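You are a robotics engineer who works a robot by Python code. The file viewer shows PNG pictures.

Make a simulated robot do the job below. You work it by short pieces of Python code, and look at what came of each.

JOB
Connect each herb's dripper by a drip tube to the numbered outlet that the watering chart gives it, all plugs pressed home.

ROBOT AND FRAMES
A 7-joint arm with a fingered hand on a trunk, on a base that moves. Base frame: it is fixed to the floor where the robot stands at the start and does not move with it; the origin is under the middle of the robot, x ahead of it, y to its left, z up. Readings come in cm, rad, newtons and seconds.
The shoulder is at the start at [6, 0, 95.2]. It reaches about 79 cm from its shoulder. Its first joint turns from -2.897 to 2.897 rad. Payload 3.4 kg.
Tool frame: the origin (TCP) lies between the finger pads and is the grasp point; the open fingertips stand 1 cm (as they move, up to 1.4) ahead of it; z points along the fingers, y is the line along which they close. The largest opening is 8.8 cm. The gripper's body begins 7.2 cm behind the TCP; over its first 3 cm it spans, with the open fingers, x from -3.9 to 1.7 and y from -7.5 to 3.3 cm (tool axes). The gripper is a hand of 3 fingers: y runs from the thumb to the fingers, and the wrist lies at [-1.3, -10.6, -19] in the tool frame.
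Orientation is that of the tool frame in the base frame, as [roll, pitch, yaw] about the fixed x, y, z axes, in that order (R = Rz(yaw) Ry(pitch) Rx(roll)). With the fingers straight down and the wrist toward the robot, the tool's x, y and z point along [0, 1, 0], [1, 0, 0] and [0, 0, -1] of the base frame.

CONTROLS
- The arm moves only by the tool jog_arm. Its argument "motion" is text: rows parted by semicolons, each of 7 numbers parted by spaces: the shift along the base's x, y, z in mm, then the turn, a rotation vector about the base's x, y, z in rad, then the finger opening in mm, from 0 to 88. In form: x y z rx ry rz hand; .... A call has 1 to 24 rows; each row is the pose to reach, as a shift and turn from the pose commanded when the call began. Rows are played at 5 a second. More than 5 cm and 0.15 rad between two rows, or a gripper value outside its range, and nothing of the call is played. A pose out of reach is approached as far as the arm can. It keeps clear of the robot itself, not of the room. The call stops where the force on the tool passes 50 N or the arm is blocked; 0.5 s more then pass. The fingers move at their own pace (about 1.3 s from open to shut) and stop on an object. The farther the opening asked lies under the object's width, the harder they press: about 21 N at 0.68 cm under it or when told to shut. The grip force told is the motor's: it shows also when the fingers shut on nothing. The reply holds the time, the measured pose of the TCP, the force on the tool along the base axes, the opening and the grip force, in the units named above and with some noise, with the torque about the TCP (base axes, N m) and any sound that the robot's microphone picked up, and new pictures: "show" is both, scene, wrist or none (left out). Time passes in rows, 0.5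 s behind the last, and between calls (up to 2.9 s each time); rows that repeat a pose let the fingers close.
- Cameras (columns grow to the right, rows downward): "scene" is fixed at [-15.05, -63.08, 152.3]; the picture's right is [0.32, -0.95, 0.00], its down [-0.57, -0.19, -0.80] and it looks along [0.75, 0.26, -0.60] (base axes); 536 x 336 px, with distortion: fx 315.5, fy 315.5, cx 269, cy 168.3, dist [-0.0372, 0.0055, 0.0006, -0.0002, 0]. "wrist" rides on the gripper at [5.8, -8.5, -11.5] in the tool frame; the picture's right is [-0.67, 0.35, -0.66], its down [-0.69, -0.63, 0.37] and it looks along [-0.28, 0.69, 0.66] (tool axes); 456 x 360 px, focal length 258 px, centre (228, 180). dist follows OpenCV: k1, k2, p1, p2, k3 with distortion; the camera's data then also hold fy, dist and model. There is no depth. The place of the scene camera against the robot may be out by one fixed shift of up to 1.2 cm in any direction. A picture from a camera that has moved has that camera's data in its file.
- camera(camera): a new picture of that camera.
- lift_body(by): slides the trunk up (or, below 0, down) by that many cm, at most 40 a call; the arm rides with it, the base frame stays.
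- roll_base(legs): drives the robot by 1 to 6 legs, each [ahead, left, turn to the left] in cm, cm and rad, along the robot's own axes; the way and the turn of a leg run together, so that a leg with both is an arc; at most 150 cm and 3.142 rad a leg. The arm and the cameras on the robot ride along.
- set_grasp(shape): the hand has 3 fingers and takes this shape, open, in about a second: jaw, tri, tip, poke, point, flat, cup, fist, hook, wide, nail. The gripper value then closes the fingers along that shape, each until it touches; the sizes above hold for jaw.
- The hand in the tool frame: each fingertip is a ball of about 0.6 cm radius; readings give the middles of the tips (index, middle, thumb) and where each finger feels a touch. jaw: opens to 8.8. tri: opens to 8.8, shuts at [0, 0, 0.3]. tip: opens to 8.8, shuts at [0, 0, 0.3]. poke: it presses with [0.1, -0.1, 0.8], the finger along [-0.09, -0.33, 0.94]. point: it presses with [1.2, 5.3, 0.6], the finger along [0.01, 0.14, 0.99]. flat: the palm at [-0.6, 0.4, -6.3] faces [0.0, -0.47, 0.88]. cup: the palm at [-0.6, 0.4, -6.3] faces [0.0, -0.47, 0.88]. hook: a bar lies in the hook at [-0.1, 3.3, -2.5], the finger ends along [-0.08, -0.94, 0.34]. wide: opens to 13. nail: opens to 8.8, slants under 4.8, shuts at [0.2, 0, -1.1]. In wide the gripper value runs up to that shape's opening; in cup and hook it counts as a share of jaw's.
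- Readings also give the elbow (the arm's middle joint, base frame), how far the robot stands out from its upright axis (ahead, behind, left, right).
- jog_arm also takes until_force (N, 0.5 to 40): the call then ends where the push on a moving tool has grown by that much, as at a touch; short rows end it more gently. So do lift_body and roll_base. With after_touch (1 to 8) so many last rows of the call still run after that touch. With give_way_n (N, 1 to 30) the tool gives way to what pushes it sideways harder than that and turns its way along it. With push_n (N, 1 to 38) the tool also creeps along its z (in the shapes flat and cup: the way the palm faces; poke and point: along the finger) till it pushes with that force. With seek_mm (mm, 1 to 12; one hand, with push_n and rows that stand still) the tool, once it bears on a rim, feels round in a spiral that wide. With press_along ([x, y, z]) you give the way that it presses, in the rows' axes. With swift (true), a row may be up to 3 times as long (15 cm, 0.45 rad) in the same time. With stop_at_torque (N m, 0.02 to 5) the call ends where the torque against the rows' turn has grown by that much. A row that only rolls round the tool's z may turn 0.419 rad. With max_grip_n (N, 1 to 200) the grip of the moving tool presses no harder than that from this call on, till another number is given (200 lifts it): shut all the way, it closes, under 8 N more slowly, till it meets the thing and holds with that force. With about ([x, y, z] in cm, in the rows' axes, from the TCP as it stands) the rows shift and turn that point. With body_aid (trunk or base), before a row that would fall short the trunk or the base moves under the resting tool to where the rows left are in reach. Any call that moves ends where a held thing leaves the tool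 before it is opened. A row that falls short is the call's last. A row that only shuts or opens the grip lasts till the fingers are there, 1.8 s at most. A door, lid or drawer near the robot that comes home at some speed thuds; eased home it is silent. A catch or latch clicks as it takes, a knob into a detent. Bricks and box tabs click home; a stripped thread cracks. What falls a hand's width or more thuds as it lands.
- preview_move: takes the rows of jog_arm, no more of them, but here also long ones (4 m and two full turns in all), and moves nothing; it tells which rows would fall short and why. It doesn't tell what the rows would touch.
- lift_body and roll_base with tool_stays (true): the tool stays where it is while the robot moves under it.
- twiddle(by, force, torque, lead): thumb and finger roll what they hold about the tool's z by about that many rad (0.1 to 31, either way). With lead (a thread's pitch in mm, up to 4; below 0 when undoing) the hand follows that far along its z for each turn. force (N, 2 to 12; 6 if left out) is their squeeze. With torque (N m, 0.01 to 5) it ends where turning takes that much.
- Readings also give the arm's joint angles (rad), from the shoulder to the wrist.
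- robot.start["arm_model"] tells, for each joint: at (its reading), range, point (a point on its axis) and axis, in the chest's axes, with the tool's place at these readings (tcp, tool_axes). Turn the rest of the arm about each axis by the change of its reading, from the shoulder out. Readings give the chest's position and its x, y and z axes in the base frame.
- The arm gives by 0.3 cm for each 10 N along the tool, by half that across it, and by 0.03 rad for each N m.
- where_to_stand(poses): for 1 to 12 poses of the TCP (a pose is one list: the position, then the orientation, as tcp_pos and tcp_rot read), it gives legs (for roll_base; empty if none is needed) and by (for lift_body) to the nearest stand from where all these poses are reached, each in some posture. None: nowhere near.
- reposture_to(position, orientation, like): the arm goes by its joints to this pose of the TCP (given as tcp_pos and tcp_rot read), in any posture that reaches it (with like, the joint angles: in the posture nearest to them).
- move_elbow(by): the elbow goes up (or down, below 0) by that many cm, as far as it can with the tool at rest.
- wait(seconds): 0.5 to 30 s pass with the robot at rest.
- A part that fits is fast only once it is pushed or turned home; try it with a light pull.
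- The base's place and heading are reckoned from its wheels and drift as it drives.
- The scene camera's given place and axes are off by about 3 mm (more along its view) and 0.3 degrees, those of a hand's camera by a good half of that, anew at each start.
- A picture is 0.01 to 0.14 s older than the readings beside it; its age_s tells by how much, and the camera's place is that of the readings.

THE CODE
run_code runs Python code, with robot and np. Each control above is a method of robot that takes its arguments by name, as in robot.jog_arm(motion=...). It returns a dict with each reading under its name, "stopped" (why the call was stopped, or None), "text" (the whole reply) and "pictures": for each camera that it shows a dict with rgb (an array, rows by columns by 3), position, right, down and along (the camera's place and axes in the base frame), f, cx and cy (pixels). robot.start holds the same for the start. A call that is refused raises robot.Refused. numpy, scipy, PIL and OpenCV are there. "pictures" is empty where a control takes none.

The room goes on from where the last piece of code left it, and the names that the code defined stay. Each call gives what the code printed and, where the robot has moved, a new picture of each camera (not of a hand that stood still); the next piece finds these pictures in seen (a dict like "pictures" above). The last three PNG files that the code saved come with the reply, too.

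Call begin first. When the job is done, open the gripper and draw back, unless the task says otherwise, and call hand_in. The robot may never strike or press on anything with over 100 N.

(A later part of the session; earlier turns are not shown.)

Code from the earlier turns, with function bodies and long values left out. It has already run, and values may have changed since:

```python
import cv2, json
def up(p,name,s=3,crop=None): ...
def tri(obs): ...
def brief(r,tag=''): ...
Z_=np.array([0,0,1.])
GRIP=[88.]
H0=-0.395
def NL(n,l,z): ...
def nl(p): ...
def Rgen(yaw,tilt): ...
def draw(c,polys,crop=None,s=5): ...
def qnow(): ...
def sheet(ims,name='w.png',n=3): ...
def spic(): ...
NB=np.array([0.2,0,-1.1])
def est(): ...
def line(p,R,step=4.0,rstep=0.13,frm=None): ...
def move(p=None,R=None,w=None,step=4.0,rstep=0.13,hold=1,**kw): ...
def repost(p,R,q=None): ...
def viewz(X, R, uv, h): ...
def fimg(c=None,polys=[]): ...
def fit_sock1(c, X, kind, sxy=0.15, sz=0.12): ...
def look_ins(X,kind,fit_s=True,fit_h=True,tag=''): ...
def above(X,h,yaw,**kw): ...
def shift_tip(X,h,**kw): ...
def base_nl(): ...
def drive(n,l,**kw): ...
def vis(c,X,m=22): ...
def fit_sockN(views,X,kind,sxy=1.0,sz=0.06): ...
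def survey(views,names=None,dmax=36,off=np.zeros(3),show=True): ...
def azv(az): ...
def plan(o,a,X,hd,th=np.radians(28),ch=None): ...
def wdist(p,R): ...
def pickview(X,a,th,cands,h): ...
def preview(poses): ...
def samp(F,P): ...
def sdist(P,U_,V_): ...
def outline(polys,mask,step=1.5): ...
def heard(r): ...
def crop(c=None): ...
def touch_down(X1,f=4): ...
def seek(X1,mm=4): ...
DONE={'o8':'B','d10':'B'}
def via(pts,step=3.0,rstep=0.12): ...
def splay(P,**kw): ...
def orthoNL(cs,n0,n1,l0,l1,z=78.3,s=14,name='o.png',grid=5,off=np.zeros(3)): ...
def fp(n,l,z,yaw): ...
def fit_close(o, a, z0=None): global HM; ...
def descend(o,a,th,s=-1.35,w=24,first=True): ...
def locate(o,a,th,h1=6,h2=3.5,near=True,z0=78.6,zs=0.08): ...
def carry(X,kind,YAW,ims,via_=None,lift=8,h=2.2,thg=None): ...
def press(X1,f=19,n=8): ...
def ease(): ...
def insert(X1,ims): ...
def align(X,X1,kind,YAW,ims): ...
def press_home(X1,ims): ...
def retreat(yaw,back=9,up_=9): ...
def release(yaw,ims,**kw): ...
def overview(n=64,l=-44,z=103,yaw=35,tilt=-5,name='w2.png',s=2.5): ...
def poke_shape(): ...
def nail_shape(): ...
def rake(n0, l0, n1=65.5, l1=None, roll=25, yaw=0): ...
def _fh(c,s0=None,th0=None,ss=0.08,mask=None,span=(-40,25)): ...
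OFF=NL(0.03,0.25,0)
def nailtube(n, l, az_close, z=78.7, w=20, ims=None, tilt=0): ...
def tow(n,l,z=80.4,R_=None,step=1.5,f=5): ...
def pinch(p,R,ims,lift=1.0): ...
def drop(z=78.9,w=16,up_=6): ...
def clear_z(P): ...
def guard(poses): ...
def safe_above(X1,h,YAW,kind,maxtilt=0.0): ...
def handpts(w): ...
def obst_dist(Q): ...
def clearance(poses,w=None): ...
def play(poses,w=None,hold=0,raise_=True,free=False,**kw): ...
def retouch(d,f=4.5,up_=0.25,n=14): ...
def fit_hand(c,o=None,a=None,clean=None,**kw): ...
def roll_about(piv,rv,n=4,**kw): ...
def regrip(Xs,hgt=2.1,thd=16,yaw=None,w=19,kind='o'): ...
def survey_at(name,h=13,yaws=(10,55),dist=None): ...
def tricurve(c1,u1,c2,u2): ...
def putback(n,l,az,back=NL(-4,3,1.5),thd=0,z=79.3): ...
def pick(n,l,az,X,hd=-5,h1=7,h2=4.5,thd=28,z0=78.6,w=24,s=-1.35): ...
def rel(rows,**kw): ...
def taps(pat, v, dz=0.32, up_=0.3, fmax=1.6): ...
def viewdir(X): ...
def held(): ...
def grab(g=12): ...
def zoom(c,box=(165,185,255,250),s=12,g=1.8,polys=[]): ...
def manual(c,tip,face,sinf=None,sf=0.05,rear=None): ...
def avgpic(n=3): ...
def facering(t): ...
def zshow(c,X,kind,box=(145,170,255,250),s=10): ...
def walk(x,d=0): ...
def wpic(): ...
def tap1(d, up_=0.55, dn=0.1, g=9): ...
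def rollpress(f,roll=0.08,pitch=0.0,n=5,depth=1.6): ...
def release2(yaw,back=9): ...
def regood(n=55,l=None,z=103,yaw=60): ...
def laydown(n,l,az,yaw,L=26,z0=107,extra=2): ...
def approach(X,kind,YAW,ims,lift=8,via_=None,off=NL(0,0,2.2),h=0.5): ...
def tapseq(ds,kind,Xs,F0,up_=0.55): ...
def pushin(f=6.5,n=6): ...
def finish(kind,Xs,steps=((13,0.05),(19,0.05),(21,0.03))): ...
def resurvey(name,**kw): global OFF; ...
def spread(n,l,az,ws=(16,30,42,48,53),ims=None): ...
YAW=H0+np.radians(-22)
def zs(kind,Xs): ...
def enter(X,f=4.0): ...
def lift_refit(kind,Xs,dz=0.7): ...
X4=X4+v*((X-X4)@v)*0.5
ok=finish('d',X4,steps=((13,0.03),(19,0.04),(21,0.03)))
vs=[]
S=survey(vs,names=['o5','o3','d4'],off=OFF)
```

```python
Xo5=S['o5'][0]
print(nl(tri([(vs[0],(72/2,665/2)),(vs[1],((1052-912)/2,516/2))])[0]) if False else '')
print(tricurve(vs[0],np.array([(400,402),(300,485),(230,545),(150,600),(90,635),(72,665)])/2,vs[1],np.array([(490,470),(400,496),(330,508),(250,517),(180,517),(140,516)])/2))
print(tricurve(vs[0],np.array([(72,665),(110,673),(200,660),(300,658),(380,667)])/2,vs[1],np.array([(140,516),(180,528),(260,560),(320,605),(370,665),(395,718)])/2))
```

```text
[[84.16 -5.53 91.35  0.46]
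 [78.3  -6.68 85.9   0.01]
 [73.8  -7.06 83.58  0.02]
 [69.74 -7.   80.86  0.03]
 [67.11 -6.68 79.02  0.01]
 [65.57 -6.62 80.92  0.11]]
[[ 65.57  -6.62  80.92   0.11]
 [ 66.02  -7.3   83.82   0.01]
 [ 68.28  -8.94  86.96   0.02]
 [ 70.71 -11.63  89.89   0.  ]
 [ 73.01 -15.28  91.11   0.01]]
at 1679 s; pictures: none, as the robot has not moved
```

```python
regood(56,-2,101,yaw=20)
R=Rgen(0,0);f=lambda n,l,z:(NL(n,l,z)-R@NB,R)
splay(via([f(66.5,0,90),f(66.5,0,79.6)]),w=3);print(qnow())
P=via([f(66.5,-10,79.6),f(66,-18,80),f(66,-25,81)],step=1.0);print(min(clearance(P)))
r=play(P,until_force=5,raise_=False);brief(r);a=spic()
rel([0*Z_]*10)
move(est()[0]+NL(-3,4,0));move(est()[0]+NL(-5,4,10));b=spic()
sheet([draw(a,[],(210,130,380,270),4),draw(b,[],(210,130,380,270),4)])
```

```text
q [ 0.47 -0.04  0.53  2.28 -2.52 -0.31  2.33] 0.28102533333817803
[ 0.09 -0.03  0.16  2.28 -2.57 -0.31  2.38]
[-0.04  0.92  0.16  1.79 -2.42  0.29  2.49]
(np.float64(3.8656021879379723), 2)
 t=1697 tcp [51.42, -48.61, 80.03] rot [-3.141, -0.001, 1.181] F [4.9, 2.9, 2.0] w 0.35 g 0.1
at 1702 s; pictures: scene, wrist, w.png
```

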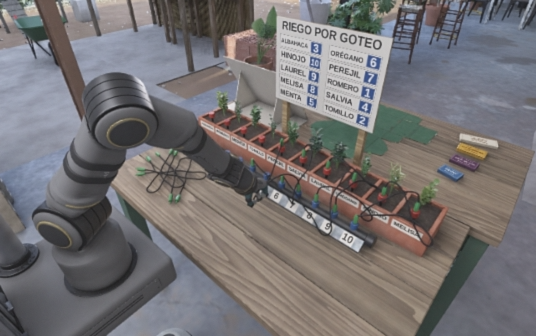

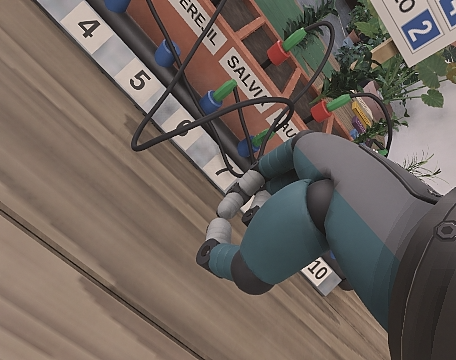

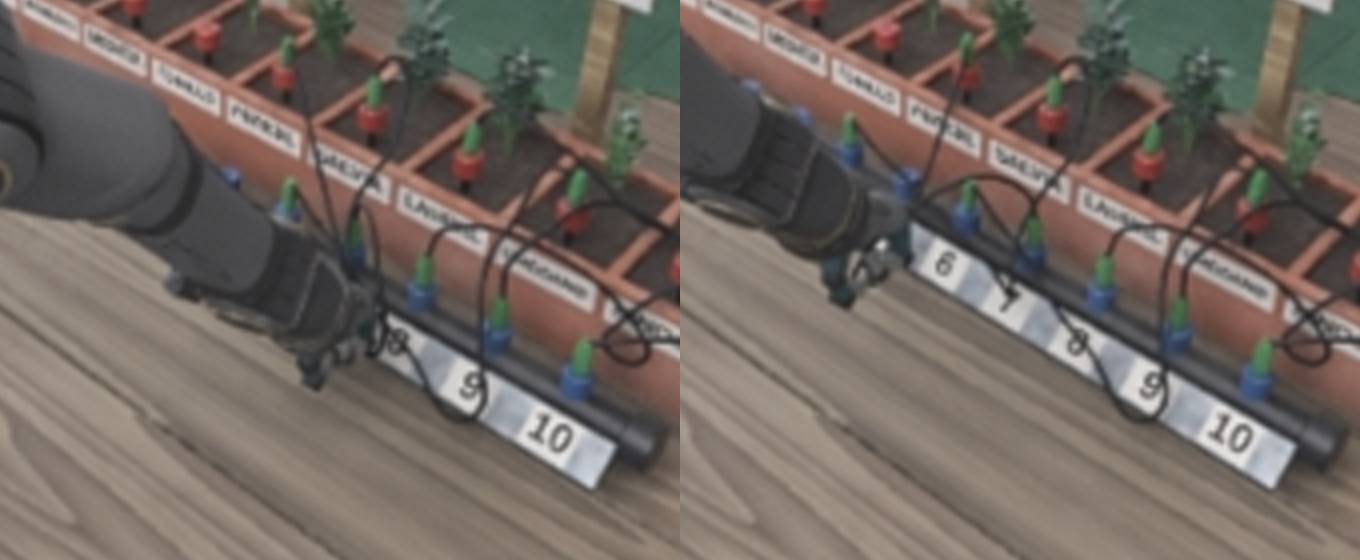

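```python
move(est()[0]+NL(-3,3,12));drive(11.6,12);print(qnow())
if qnow()[5]>0: regood(55,14,103,yaw=40)
c1=overview(52,14,100,yaw=50,tilt=-5,s=1.5)
c2=overview(56,28,98,yaw=35,tilt=-10,s=2.5);print(qnow())
o=orthoNL([c1,c2],36,78,8,52,z=78.4,s=22,name='o.png')
```

```text
base (array([11.79, 11.57]), -0.386) None
[ 0.67 -0.09  0.4   2.31 -2.54 -0.33  2.38]
[56.68 41.7  78.65] az 75 145 len 4.0
[50.43 36.81 78.65] az 121 276 len 4.4
[61.02 41.7  78.65] az 80 105 len 3.4
[49.15 35.04 78.65] az 142 275 len 3.9
[65.92 39.12 78.65] az 37 93 len 4.0
[66.38 36.68 78.65] az 40 101 len 3.9
[48.6  14.38 78.65] az -134 503 len 4.3
[50.26 12.77 78.65] az -143 461 len 4.3
[56.86 41.71 78.65] az 74 379 len 4.2
[61.21 41.65 78.65] az 83 271 len 3.7
[66.12 39.17 78.65] az 35 200 len 4.1
[66.63 36.72 78.65] az 37 200 len 4.1
[50.94 35.02 78.65] az 84 458 len 3.3
[-0.7   0.13 -0.33  2.23 -2.88 -0.13  2.63]
at 1711 s; pictures: scene, wrist, w2.png, o.png
```

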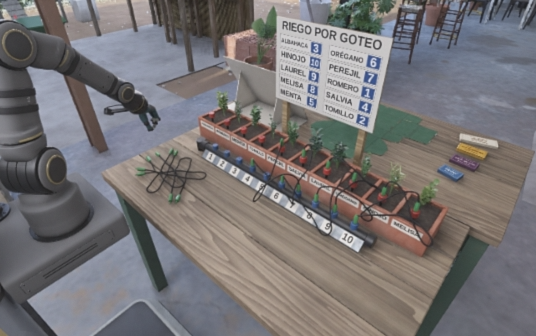

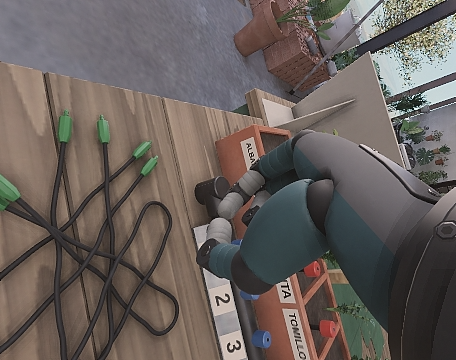

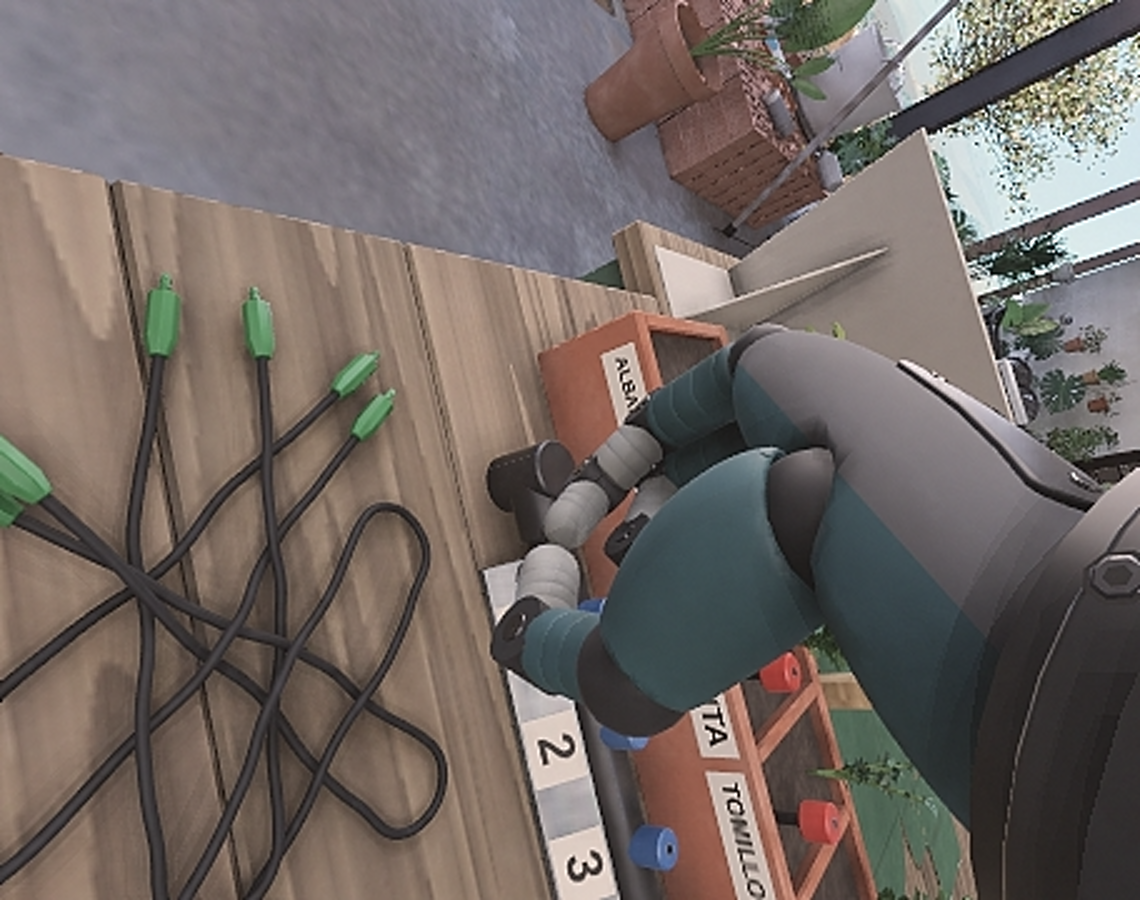

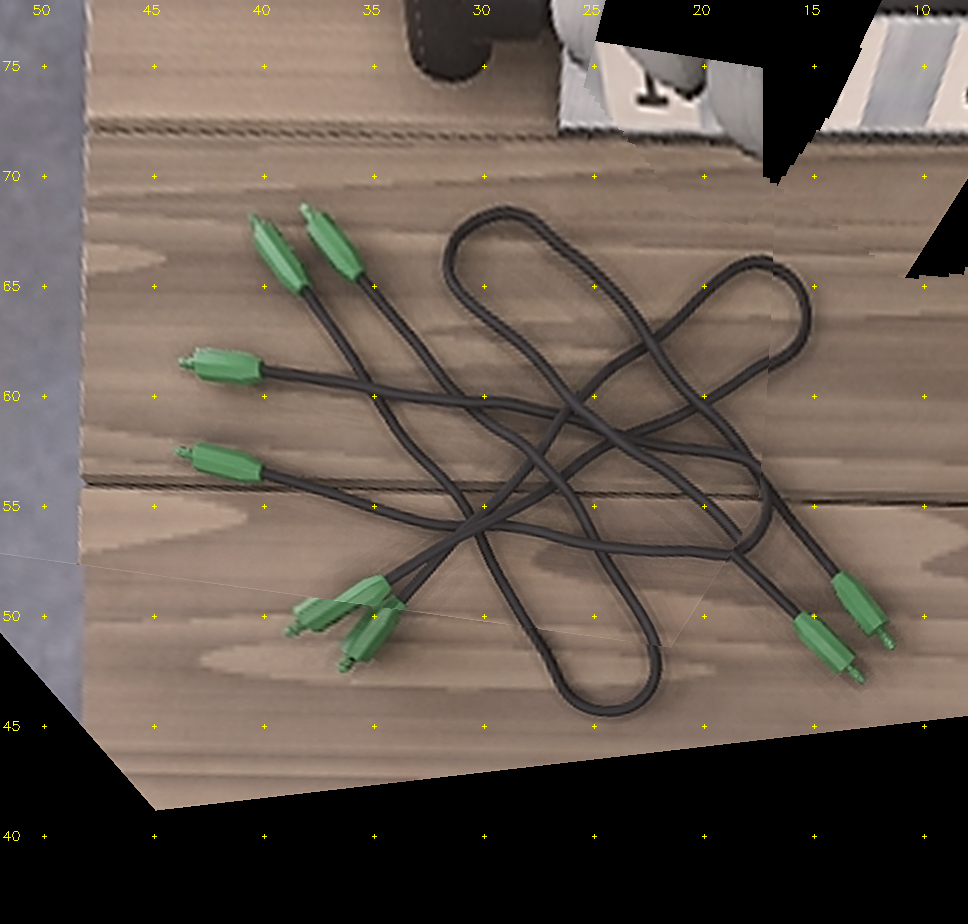

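```python
S=survey([c1,c2],off=OFF)
regood(58,24,100,yaw=45)
ims=[]
p,R=nailtube(68.0,29.9,35,z=78.65,w=16,ims=ims);print(qnow())
move(p+[0,0,1.2],R,step=1.5);ims.append(cv2.resize(fimg(),(520,440)));sheet(ims)
```

```text
q [-0.27  0.17 -0.18  2.08 -2.24 -0.54  1.76] 0.4838829590751539
[-0.34  0.18 -0.26  2.07 -2.22 -0.55  1.75]
[-0.2   0.99  0.01  1.47 -1.87 -0.24  1.54]
at 1717 s; pictures: scene, wrist, w.png
```

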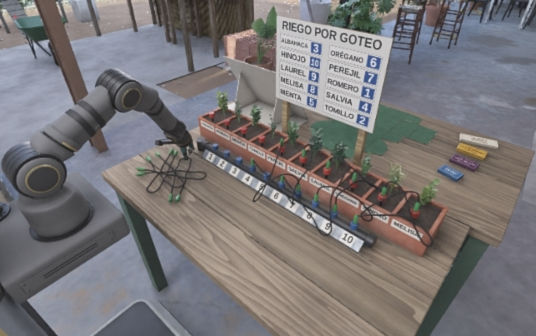

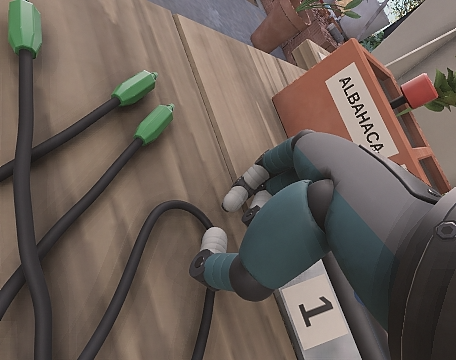

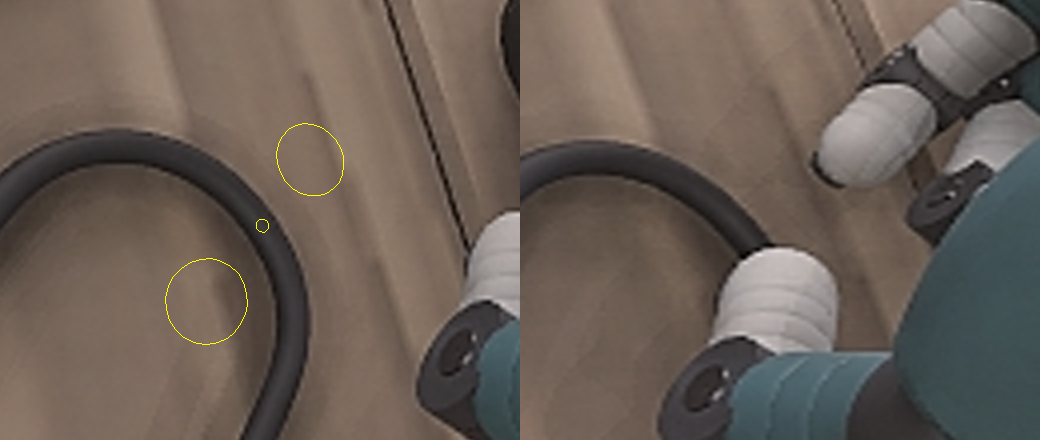

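```python
ims=[]
p=p+0.4*R[:,0]+0.1*R[:,1];move(p+[0,0,1.0],R);pinch(p,R,ims)
box=(120,110,270,230)
tow(68,31,86,step=1.5);a=spic()
tow(65,29,94,R_=Rgen(45,0),step=1.5);b=spic();print(qnow())
sheet([draw(a,[],box,5),draw(b,[],box,5)])
```

```text
shut z 77.69 w 0.0 g 5.3 tips [[0.35, 0.47, -1.03], [-0.79, -0.27, -4.67], [0.21, -0.87, -1.19]] touch [[0.62, 0.29, -0.43], None, None] mF [0.71, -0.38, 1.89]
lift z 78.57 w 0.0 g 5.2 tips [[0.35, 0.47, -1.03], [-0.79, -0.27, -4.67], [0.21, -0.87, -1.19]] touch None mF None
tow F [-0.8, 0.8, -1.0] None
tow F [-0.1, -0.6, 0.0] None
[-0.32  0.57 -0.15  1.76 -2.05 -0.45  1.67]
at 1728 s; pictures: scene, wrist, w.png
```

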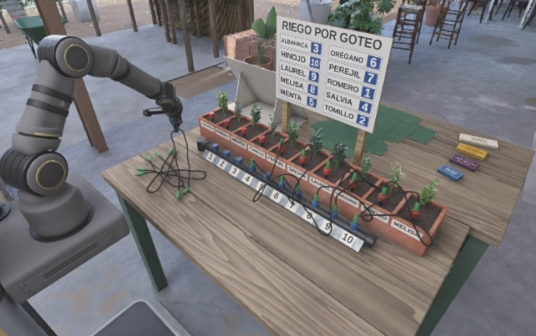

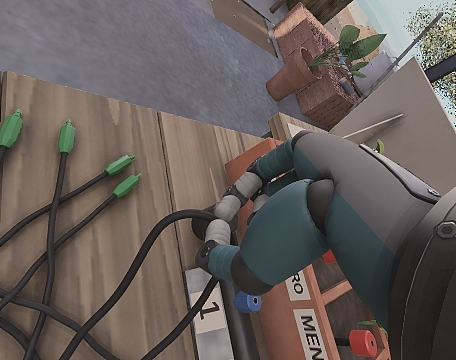

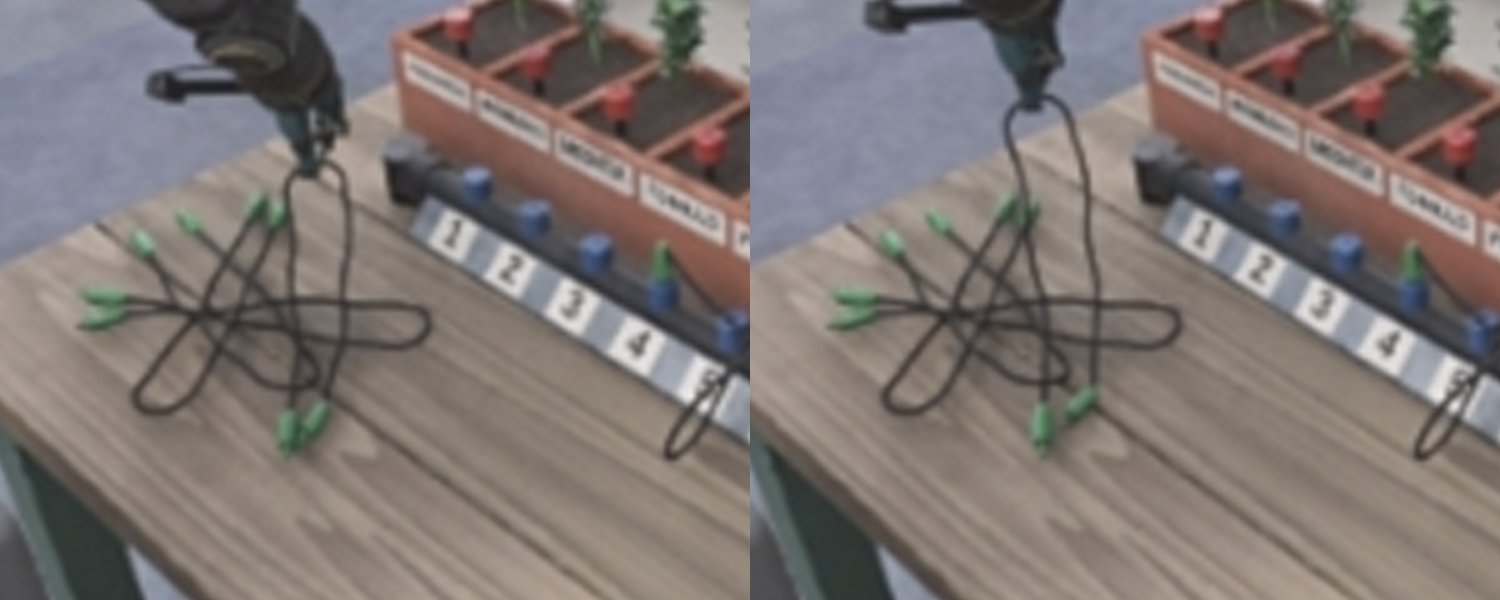

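```python
tow(64,28,101,step=1.2);a=spic()
tow(61,24,108,step=1.2);b=spic();print(qnow())
box=(110,90,270,230);sheet([draw(a,[],box,4),draw(b,[],box,4)])
```

```text
tow F [0.9, 0.8, -0.3] None
tow F [0.7, 0.5, -0.3] None
[-0.43  0.18 -0.38  1.85 -2.42 -0.72  2.  ]
at 1733 s; pictures: scene, wrist, w.png
```

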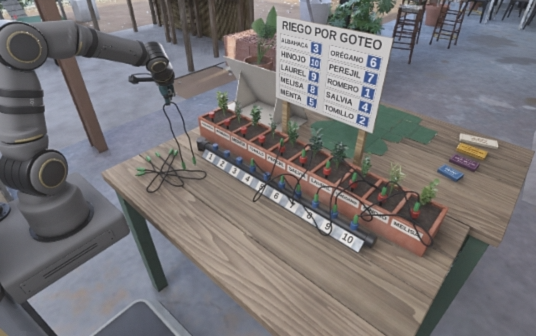

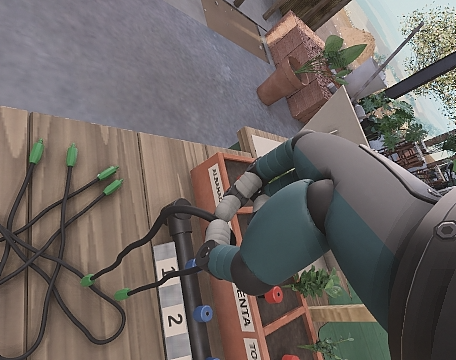

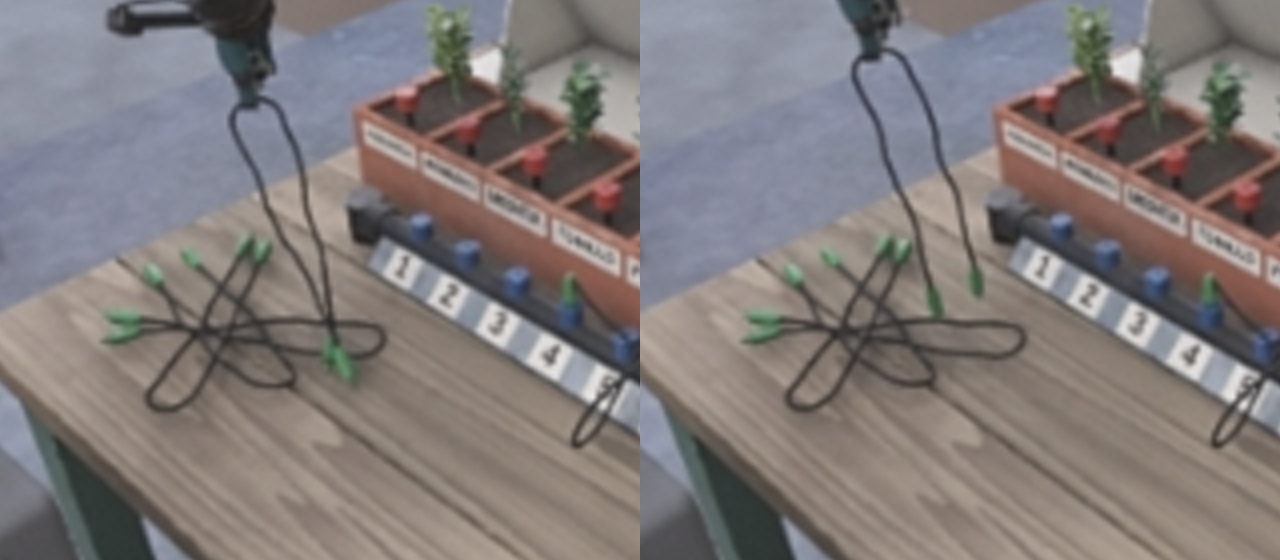

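```python
laydown(48,8,110,62,extra=1);drop();c=overview(50,2,99,yaw=45,s=2);print(qnow())
```

```text
[-0.15 -0.1  -0.62  2.15 -2.48 -1.15  1.3 ]
[ 0.61  1.42 -0.52  0.84 -1.97 -1.41  0.81]
[49.88 36.24 78.65] az 66 464 len 5.0
[56.68 41.78 78.65] az 72 114 len 3.9
[60.96 41.68 78.65] az -103 93 len 3.9
[65.87 39.09 78.65] az 39 80 len 4.1
[66.47 36.8  78.65] az 42 86 len 4.0
[65.55  6.23 78.65] az 56 165 len 4.3
[64.92  2.81 78.65] az 44 181 len 4.3
[-0.07  0.05 -0.69  2.27 -2.22 -0.86  1.08]
at 1749 s; pictures: scene, wrist, w2.png
```

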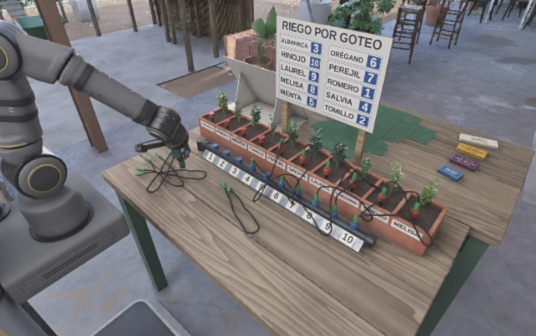

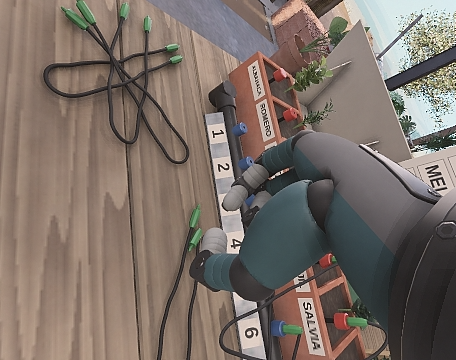

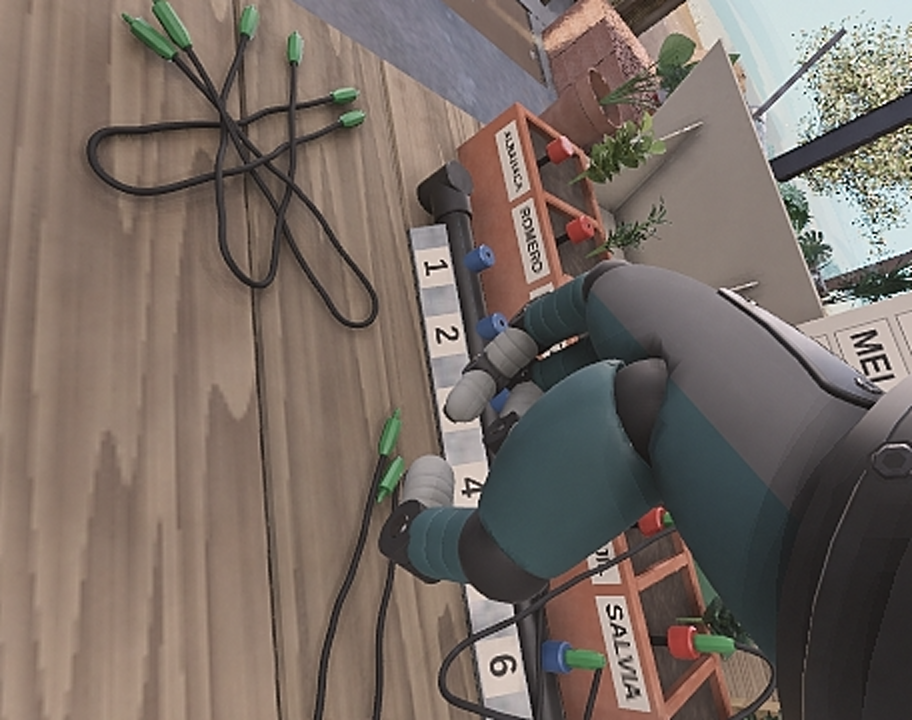

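```python
c=overview(52,-10,97,yaw=50,s=1.2);o=orthoNL([c],44,74,-26,12,z=78.3,s=20,name='o.png')
```

```text
[66.07 38.89 78.65] az 44 77 len 4.2
[66.54 36.41 78.65] az 42 68 len 3.9
[65.74  6.11 78.65] az 58 133 len 4.3
[65.07  2.55 78.65] az -135 164 len 4.4
at 1750 s; pictures: scene, wrist, w2.png, o.png
```

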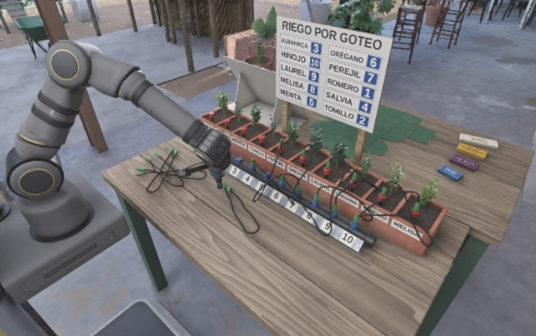

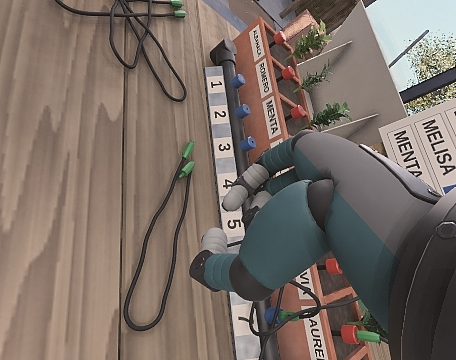

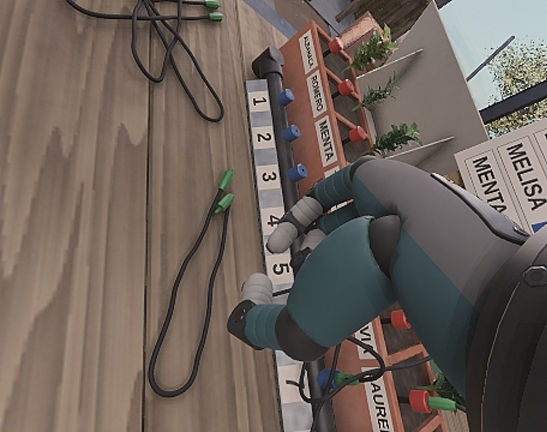

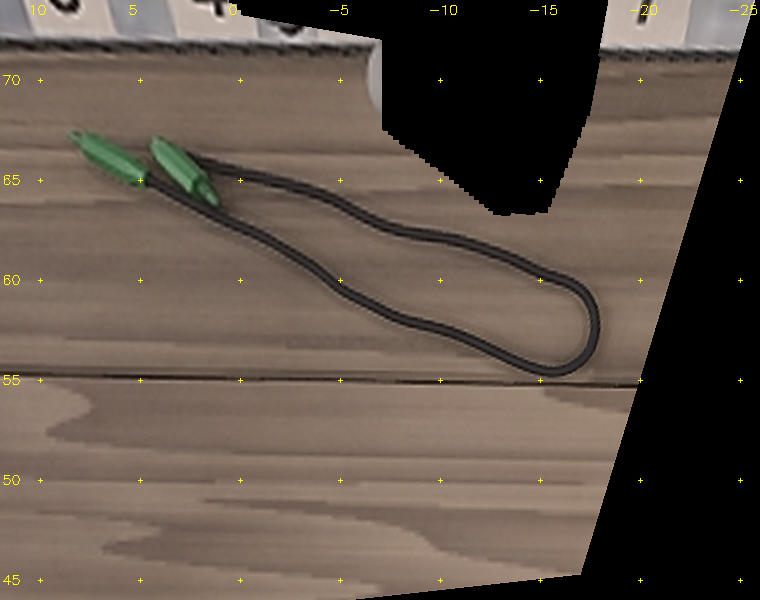

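```python
def spread(n,l,az,ws=(16,30,42,48,52),ims=None,to=None):
    R=Rgen(az,0);p=NL(n,l,78.65)-R@NB
    splay(via([(p+[0,0,9],R)]),w=2);move(p+[0,0,1.2],R,step=1.5);ims.append(wpic()['rgb'])
    r=play(line(p+[0,0,-0.3],R,0.12),until_force=2,raise_=False);rel([0.15*Z_]*2)
    for w in ws:
        if w>48: rel([0.3*Z_])
        GRIP[0]=w;r=rel([0*Z_]*3)
        if r['mean force'][2]>1.5: rel([0.2*Z_])
        if to and w==42:
            R2=Rgen(to[2],0);p2=NL(to[0],to[1],0)-R2@NB;p2[2]=est()[0][2]+0.05;splay(line(p2,R2,0.8,0.07),raise_=False)
    rel([0*Z_]*6);ims.append(wpic()['rgb']);GRIP[0]=30;rel([0*Z_]*2,);move(est()[0]+[0,0,7],raise_=False);ims.append(wpic()['rgb'])
ims=[];spread(58.2,-14,-18,ims=ims,to=(56,-14,12));print(qnow());sheet(ims);c=overview(50,2,99,yaw=45,s=2)
```

```text
[ 0.25  0.89 -0.68  1.78 -1.51 -0.94  1.02]
[49.94 36.12 78.65] az 51 443 len 4.6
[56.78 41.79 78.65] az 71 104 len 3.8
[61.08 41.8  78.65] az 78 92 len 3.9
[66.06 39.28 78.65] az 39 81 len 4.0
[66.62 36.91 78.65] az 43 87 len 4.0
at 1775 s; pictures: scene, wrist, w.png, w2.png
```

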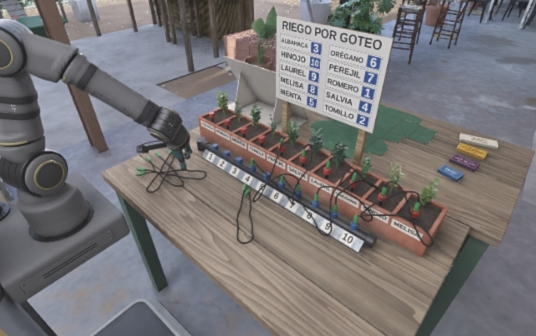

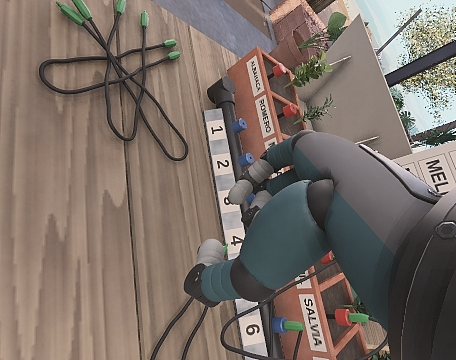

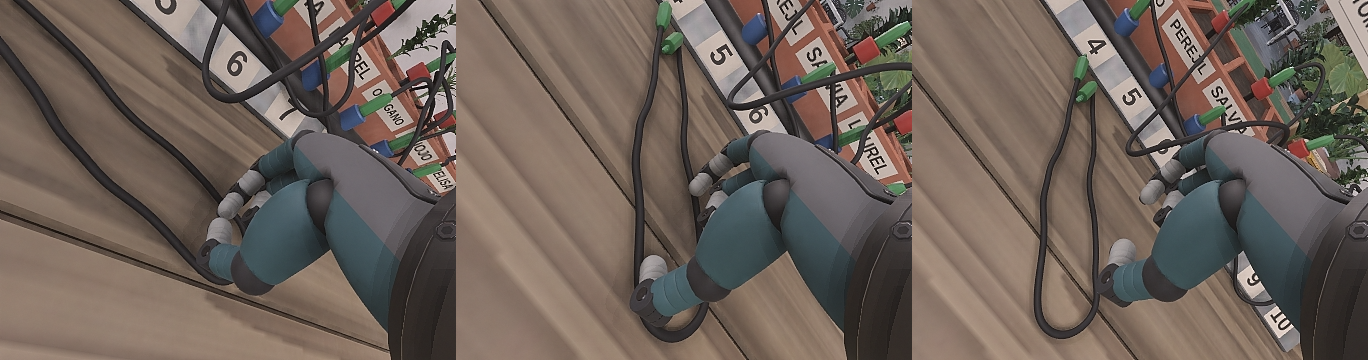

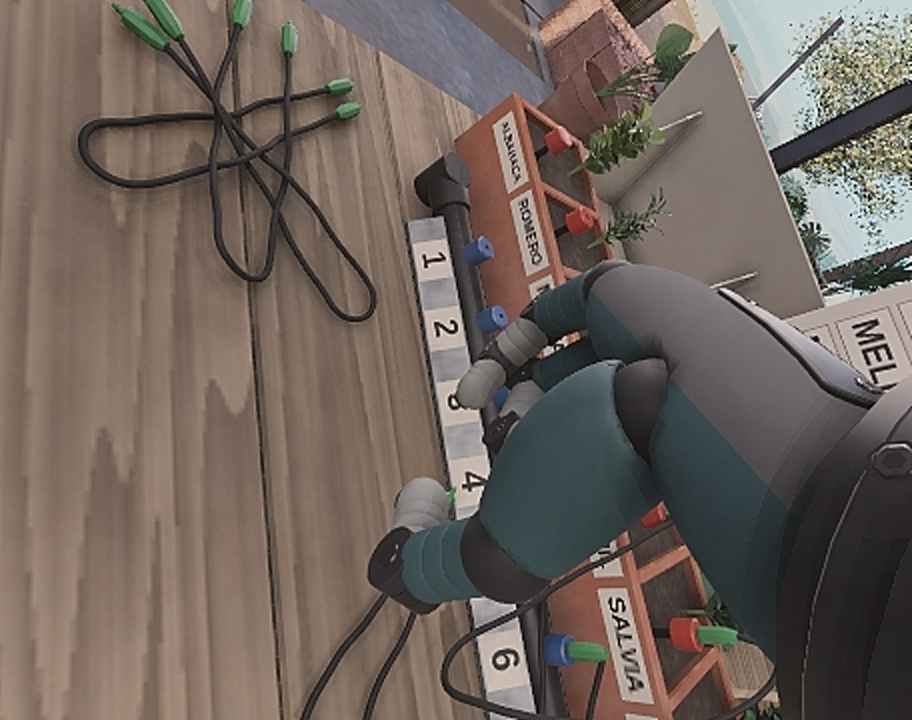

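```python
c=overview(50,-12,97,yaw=55,s=1.2);o=orthoNL([c],44,74,-26,12,z=78.3,s=20,name='o.png')
```

```text
[65.83 38.78 78.65] az 44 58 len 4.1
[66.24 36.25 78.65] az 43 55 len 3.7
[69.51 -0.62 78.65] az 39 96 len 4.0
[68.16 -3.13 78.65] az 17 125 len 4.2
at 1776 s; pictures: scene, wrist, w2.png, o.png
```

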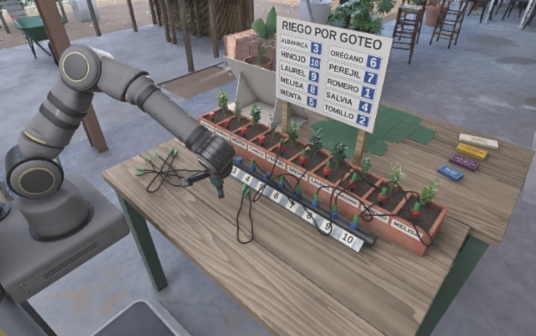

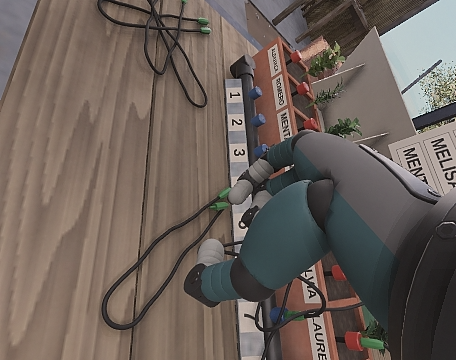

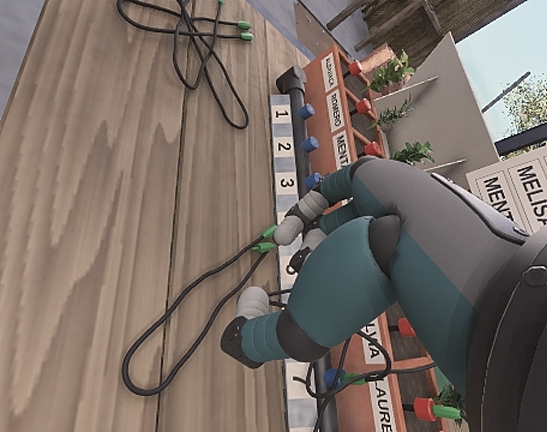

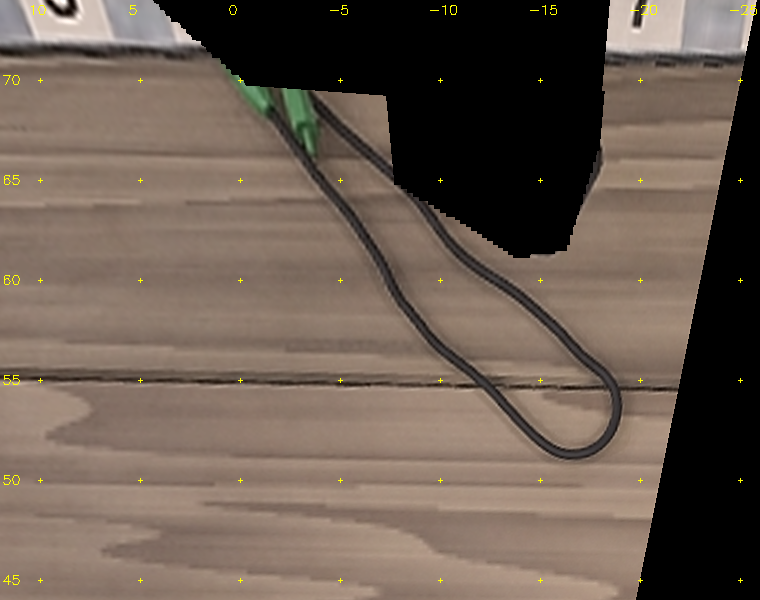

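```python
ims=[]
p,R=nailtube(51.85,-18.1,42,z=78.65,w=16,ims=ims);print(qnow())
move(p+[0,0,1.0],R,step=1.5);ims.append(cv2.resize(fimg(),(520,440)));sheet(ims)
```

```text
[ 0.51  1.19 -0.65  1.3  -1.76 -1.3   0.81]
at 1780 s; pictures: scene, wrist, w.png
```

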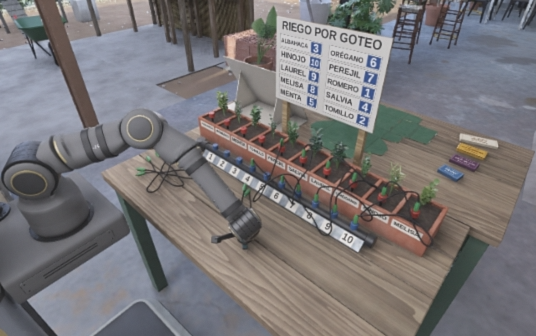

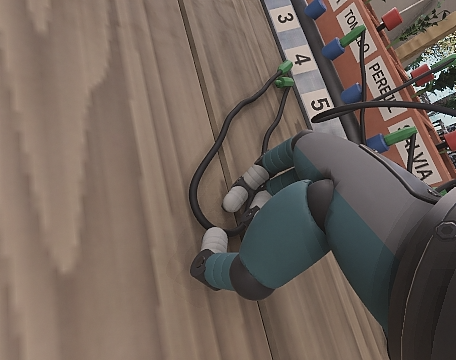

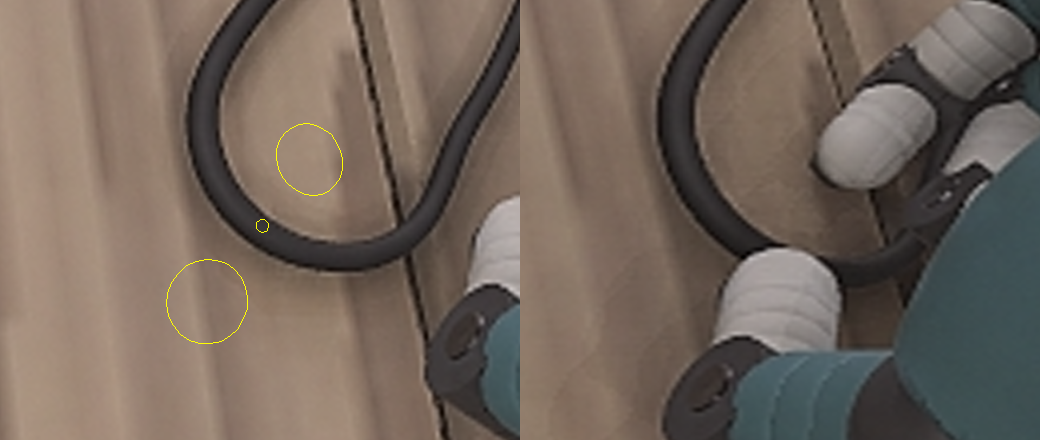

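```python
ims=[];pinch(p,R,ims)
tow(47,-19,83,R_=Rgen(55,0),step=1.2);tow(46,-8,96,R_=Rgen(70,0),step=1.5);tow(48,4,107.5,R_=Rgen(85,0),step=1.5);a=spic();print(qnow())
laydown(47,10,100,92,extra=1.5);b=spic()
box=(130,110,300,270);sheet([draw(a,[],box,4),draw(b,[],box,4)])
```

```text
shut z 77.63 w 0.01 g 4.5 tips [[0.31, 0.42, -0.95], [-0.74, -0.18, -4.78], [0.27, -0.92, -1.01]] touch [[0.71, 0.09, -0.4], None, [-0.14, -0.43, -0.38]] mF [-0.01, -0.26, 2.06]
lift z 78.36 w 0.01 g 5.1 tips [[0.31, 0.42, -0.95], [-0.74, -0.18, -4.78], [0.27, -0.92, -1.01]] touch None mF None
tow F [-0.1, -0.3, 0.8] None
tow F [-0.1, 0.7, 0.0] None
tow F [-0.5, -0.9, 0.0] None
[-0.26  0.2  -0.88  1.9  -2.45 -1.52  0.85]
[-0.38  0.07 -0.8   2.02 -2.51 -1.43  0.92]
[ 0.58  1.46 -0.62  0.81 -2.14 -1.63  0.39]
at 1801 s; pictures: scene, wrist, w.png
```

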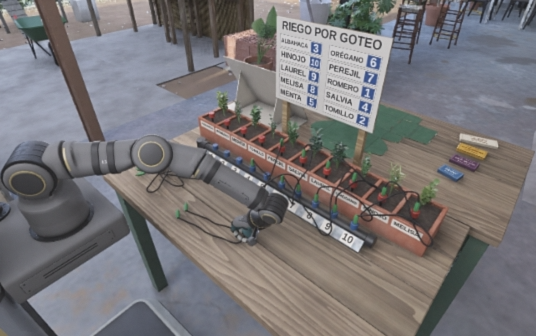

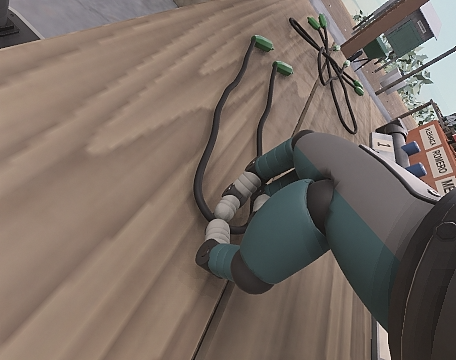

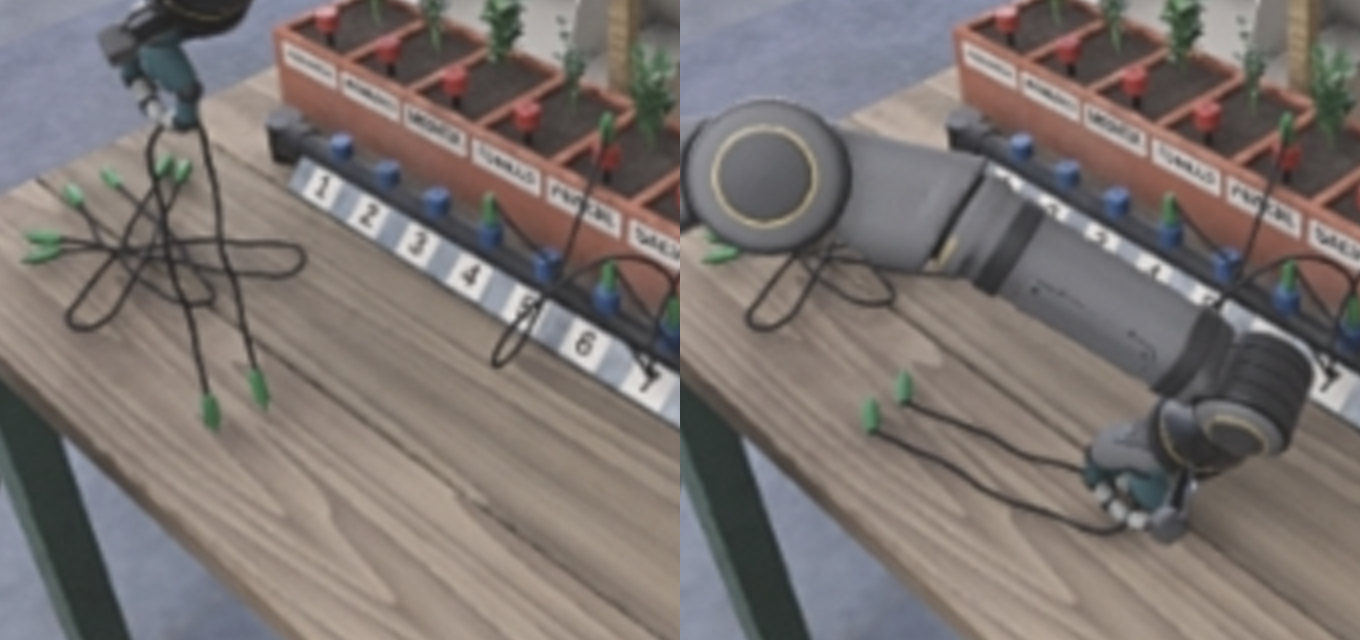

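```python
print(nl(est()[0]+est()[1]@NB))
drive(11.6,5.5,until_force=8)
drop();c=overview(48,-4,99,yaw=50,s=2);print(qnow())
```

```text
[ 51.95 -17.13  79.56]
base (array([10.9 ,  5.72]), -0.382) None
[50.13 35.95 78.65] az 49 277 len 5.0
[56.87 41.82 78.65] az 73 80 len 4.0
[61.14 41.67 78.65] az -104 67 len 3.8
[66.17 39.18 78.65] az 41 61 len 4.0
[66.64 36.78 78.65] az 43 64 len 3.9
[50.29  2.04 78.65] az 96 296 len 4.2
[46.3   1.34 78.65] az 93 387 len 4.1
[-0.3   0.05 -0.97  2.29 -2.23 -0.93  0.98]
at 1808 s; pictures: scene, wrist, w2.png
```

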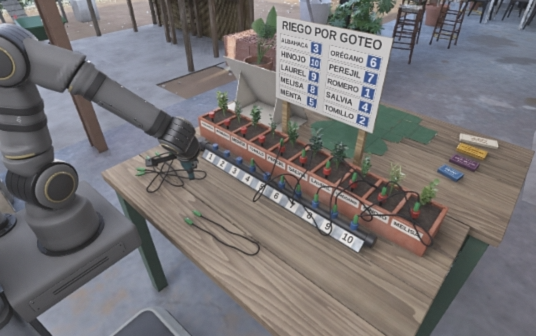

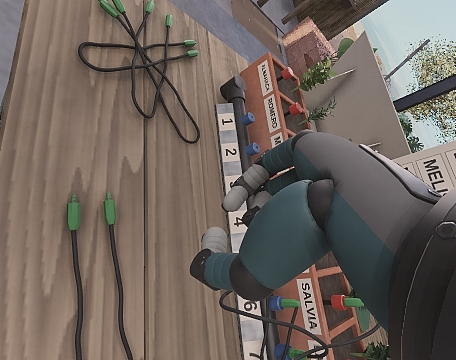

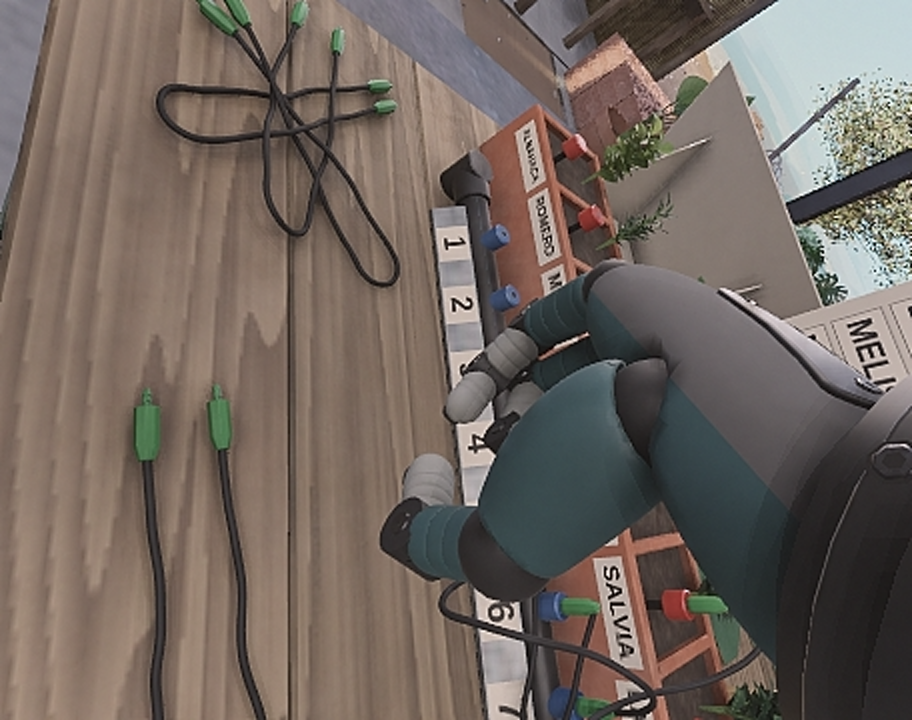

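```python
S,ims0=resurvey('o5',h=14,yaws=(5,45));X=S['o5'][0];print(qnow());YAW=H0+np.radians(-33)
if qnow()[5]>0: regood(54,2,102,yaw=30)
ims=pick(50.3,2.04,96,X,hd=-33,w=19,s=-1.5);print(qnow());sheet(ims+[cv2.resize(i,(520,440)) for i in ims0])
```

```text
o3 2 [76.31  8.11 84.11] d [ 0.08 -0.28  0.01] e 0.088 r 1.07
o4 2 [75.92  1.11 84.1 ] d [-0.19 -0.27  0.  ] e 0.110 r 1.07
d4 2 [85.9   5.13 90.36] d [ 0.09 -0.51  0.01] e 0.051 r 1.20
o5 2 [76.01 -5.96 84.1 ] d [ 0.01 -0.33  0.  ] e 0.119 r 1.06
d5 1 [85.67 -4.78 90.35] d [ 0.03 -0.54  0.  ] e 0.043 r 1.20
o6 2 [ 75.73 -12.92  84.1 ] d [-0.15 -0.28  0.  ] e 0.092 r 1.07
o7 1 [ 75.57 -19.88  84.1 ] d [-0.19 -0.23  0.  ] e 0.089 r 1.06
OFF [-0.03 -0.34  0.  ]
[ 0.02  0.8  -0.66  1.42 -1.84 -0.98  1.11]
plan 0.2800312034895842 [ 0.5   0.73 -0.07  2.28 -1.33 -0.8   0.92] (np.float64(0.28), np.float64(0.32), array([ 0.08,  1.1 , -0.27,  1.61, -0.47, -0.92, -0.87]))
now [ 0.02  0.8  -0.66  1.42 -1.84 -0.98  1.11]
plug [50.2   3.26 78.55] az 97 pitch -0.00 e 0.022
close fit d [-0.1  -0.02  0.  ] e 0.019
down: tips z 78.87 touch [None, [-0.88, 0.18, -2.07], None] F [0.1, -0.3, 0.7] True
every row is in reach
[ 0.13  0.96 -0.4   2.19 -1.16 -1.06  0.94]
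at 1823 s; pictures: scene, wrist, w.png
```

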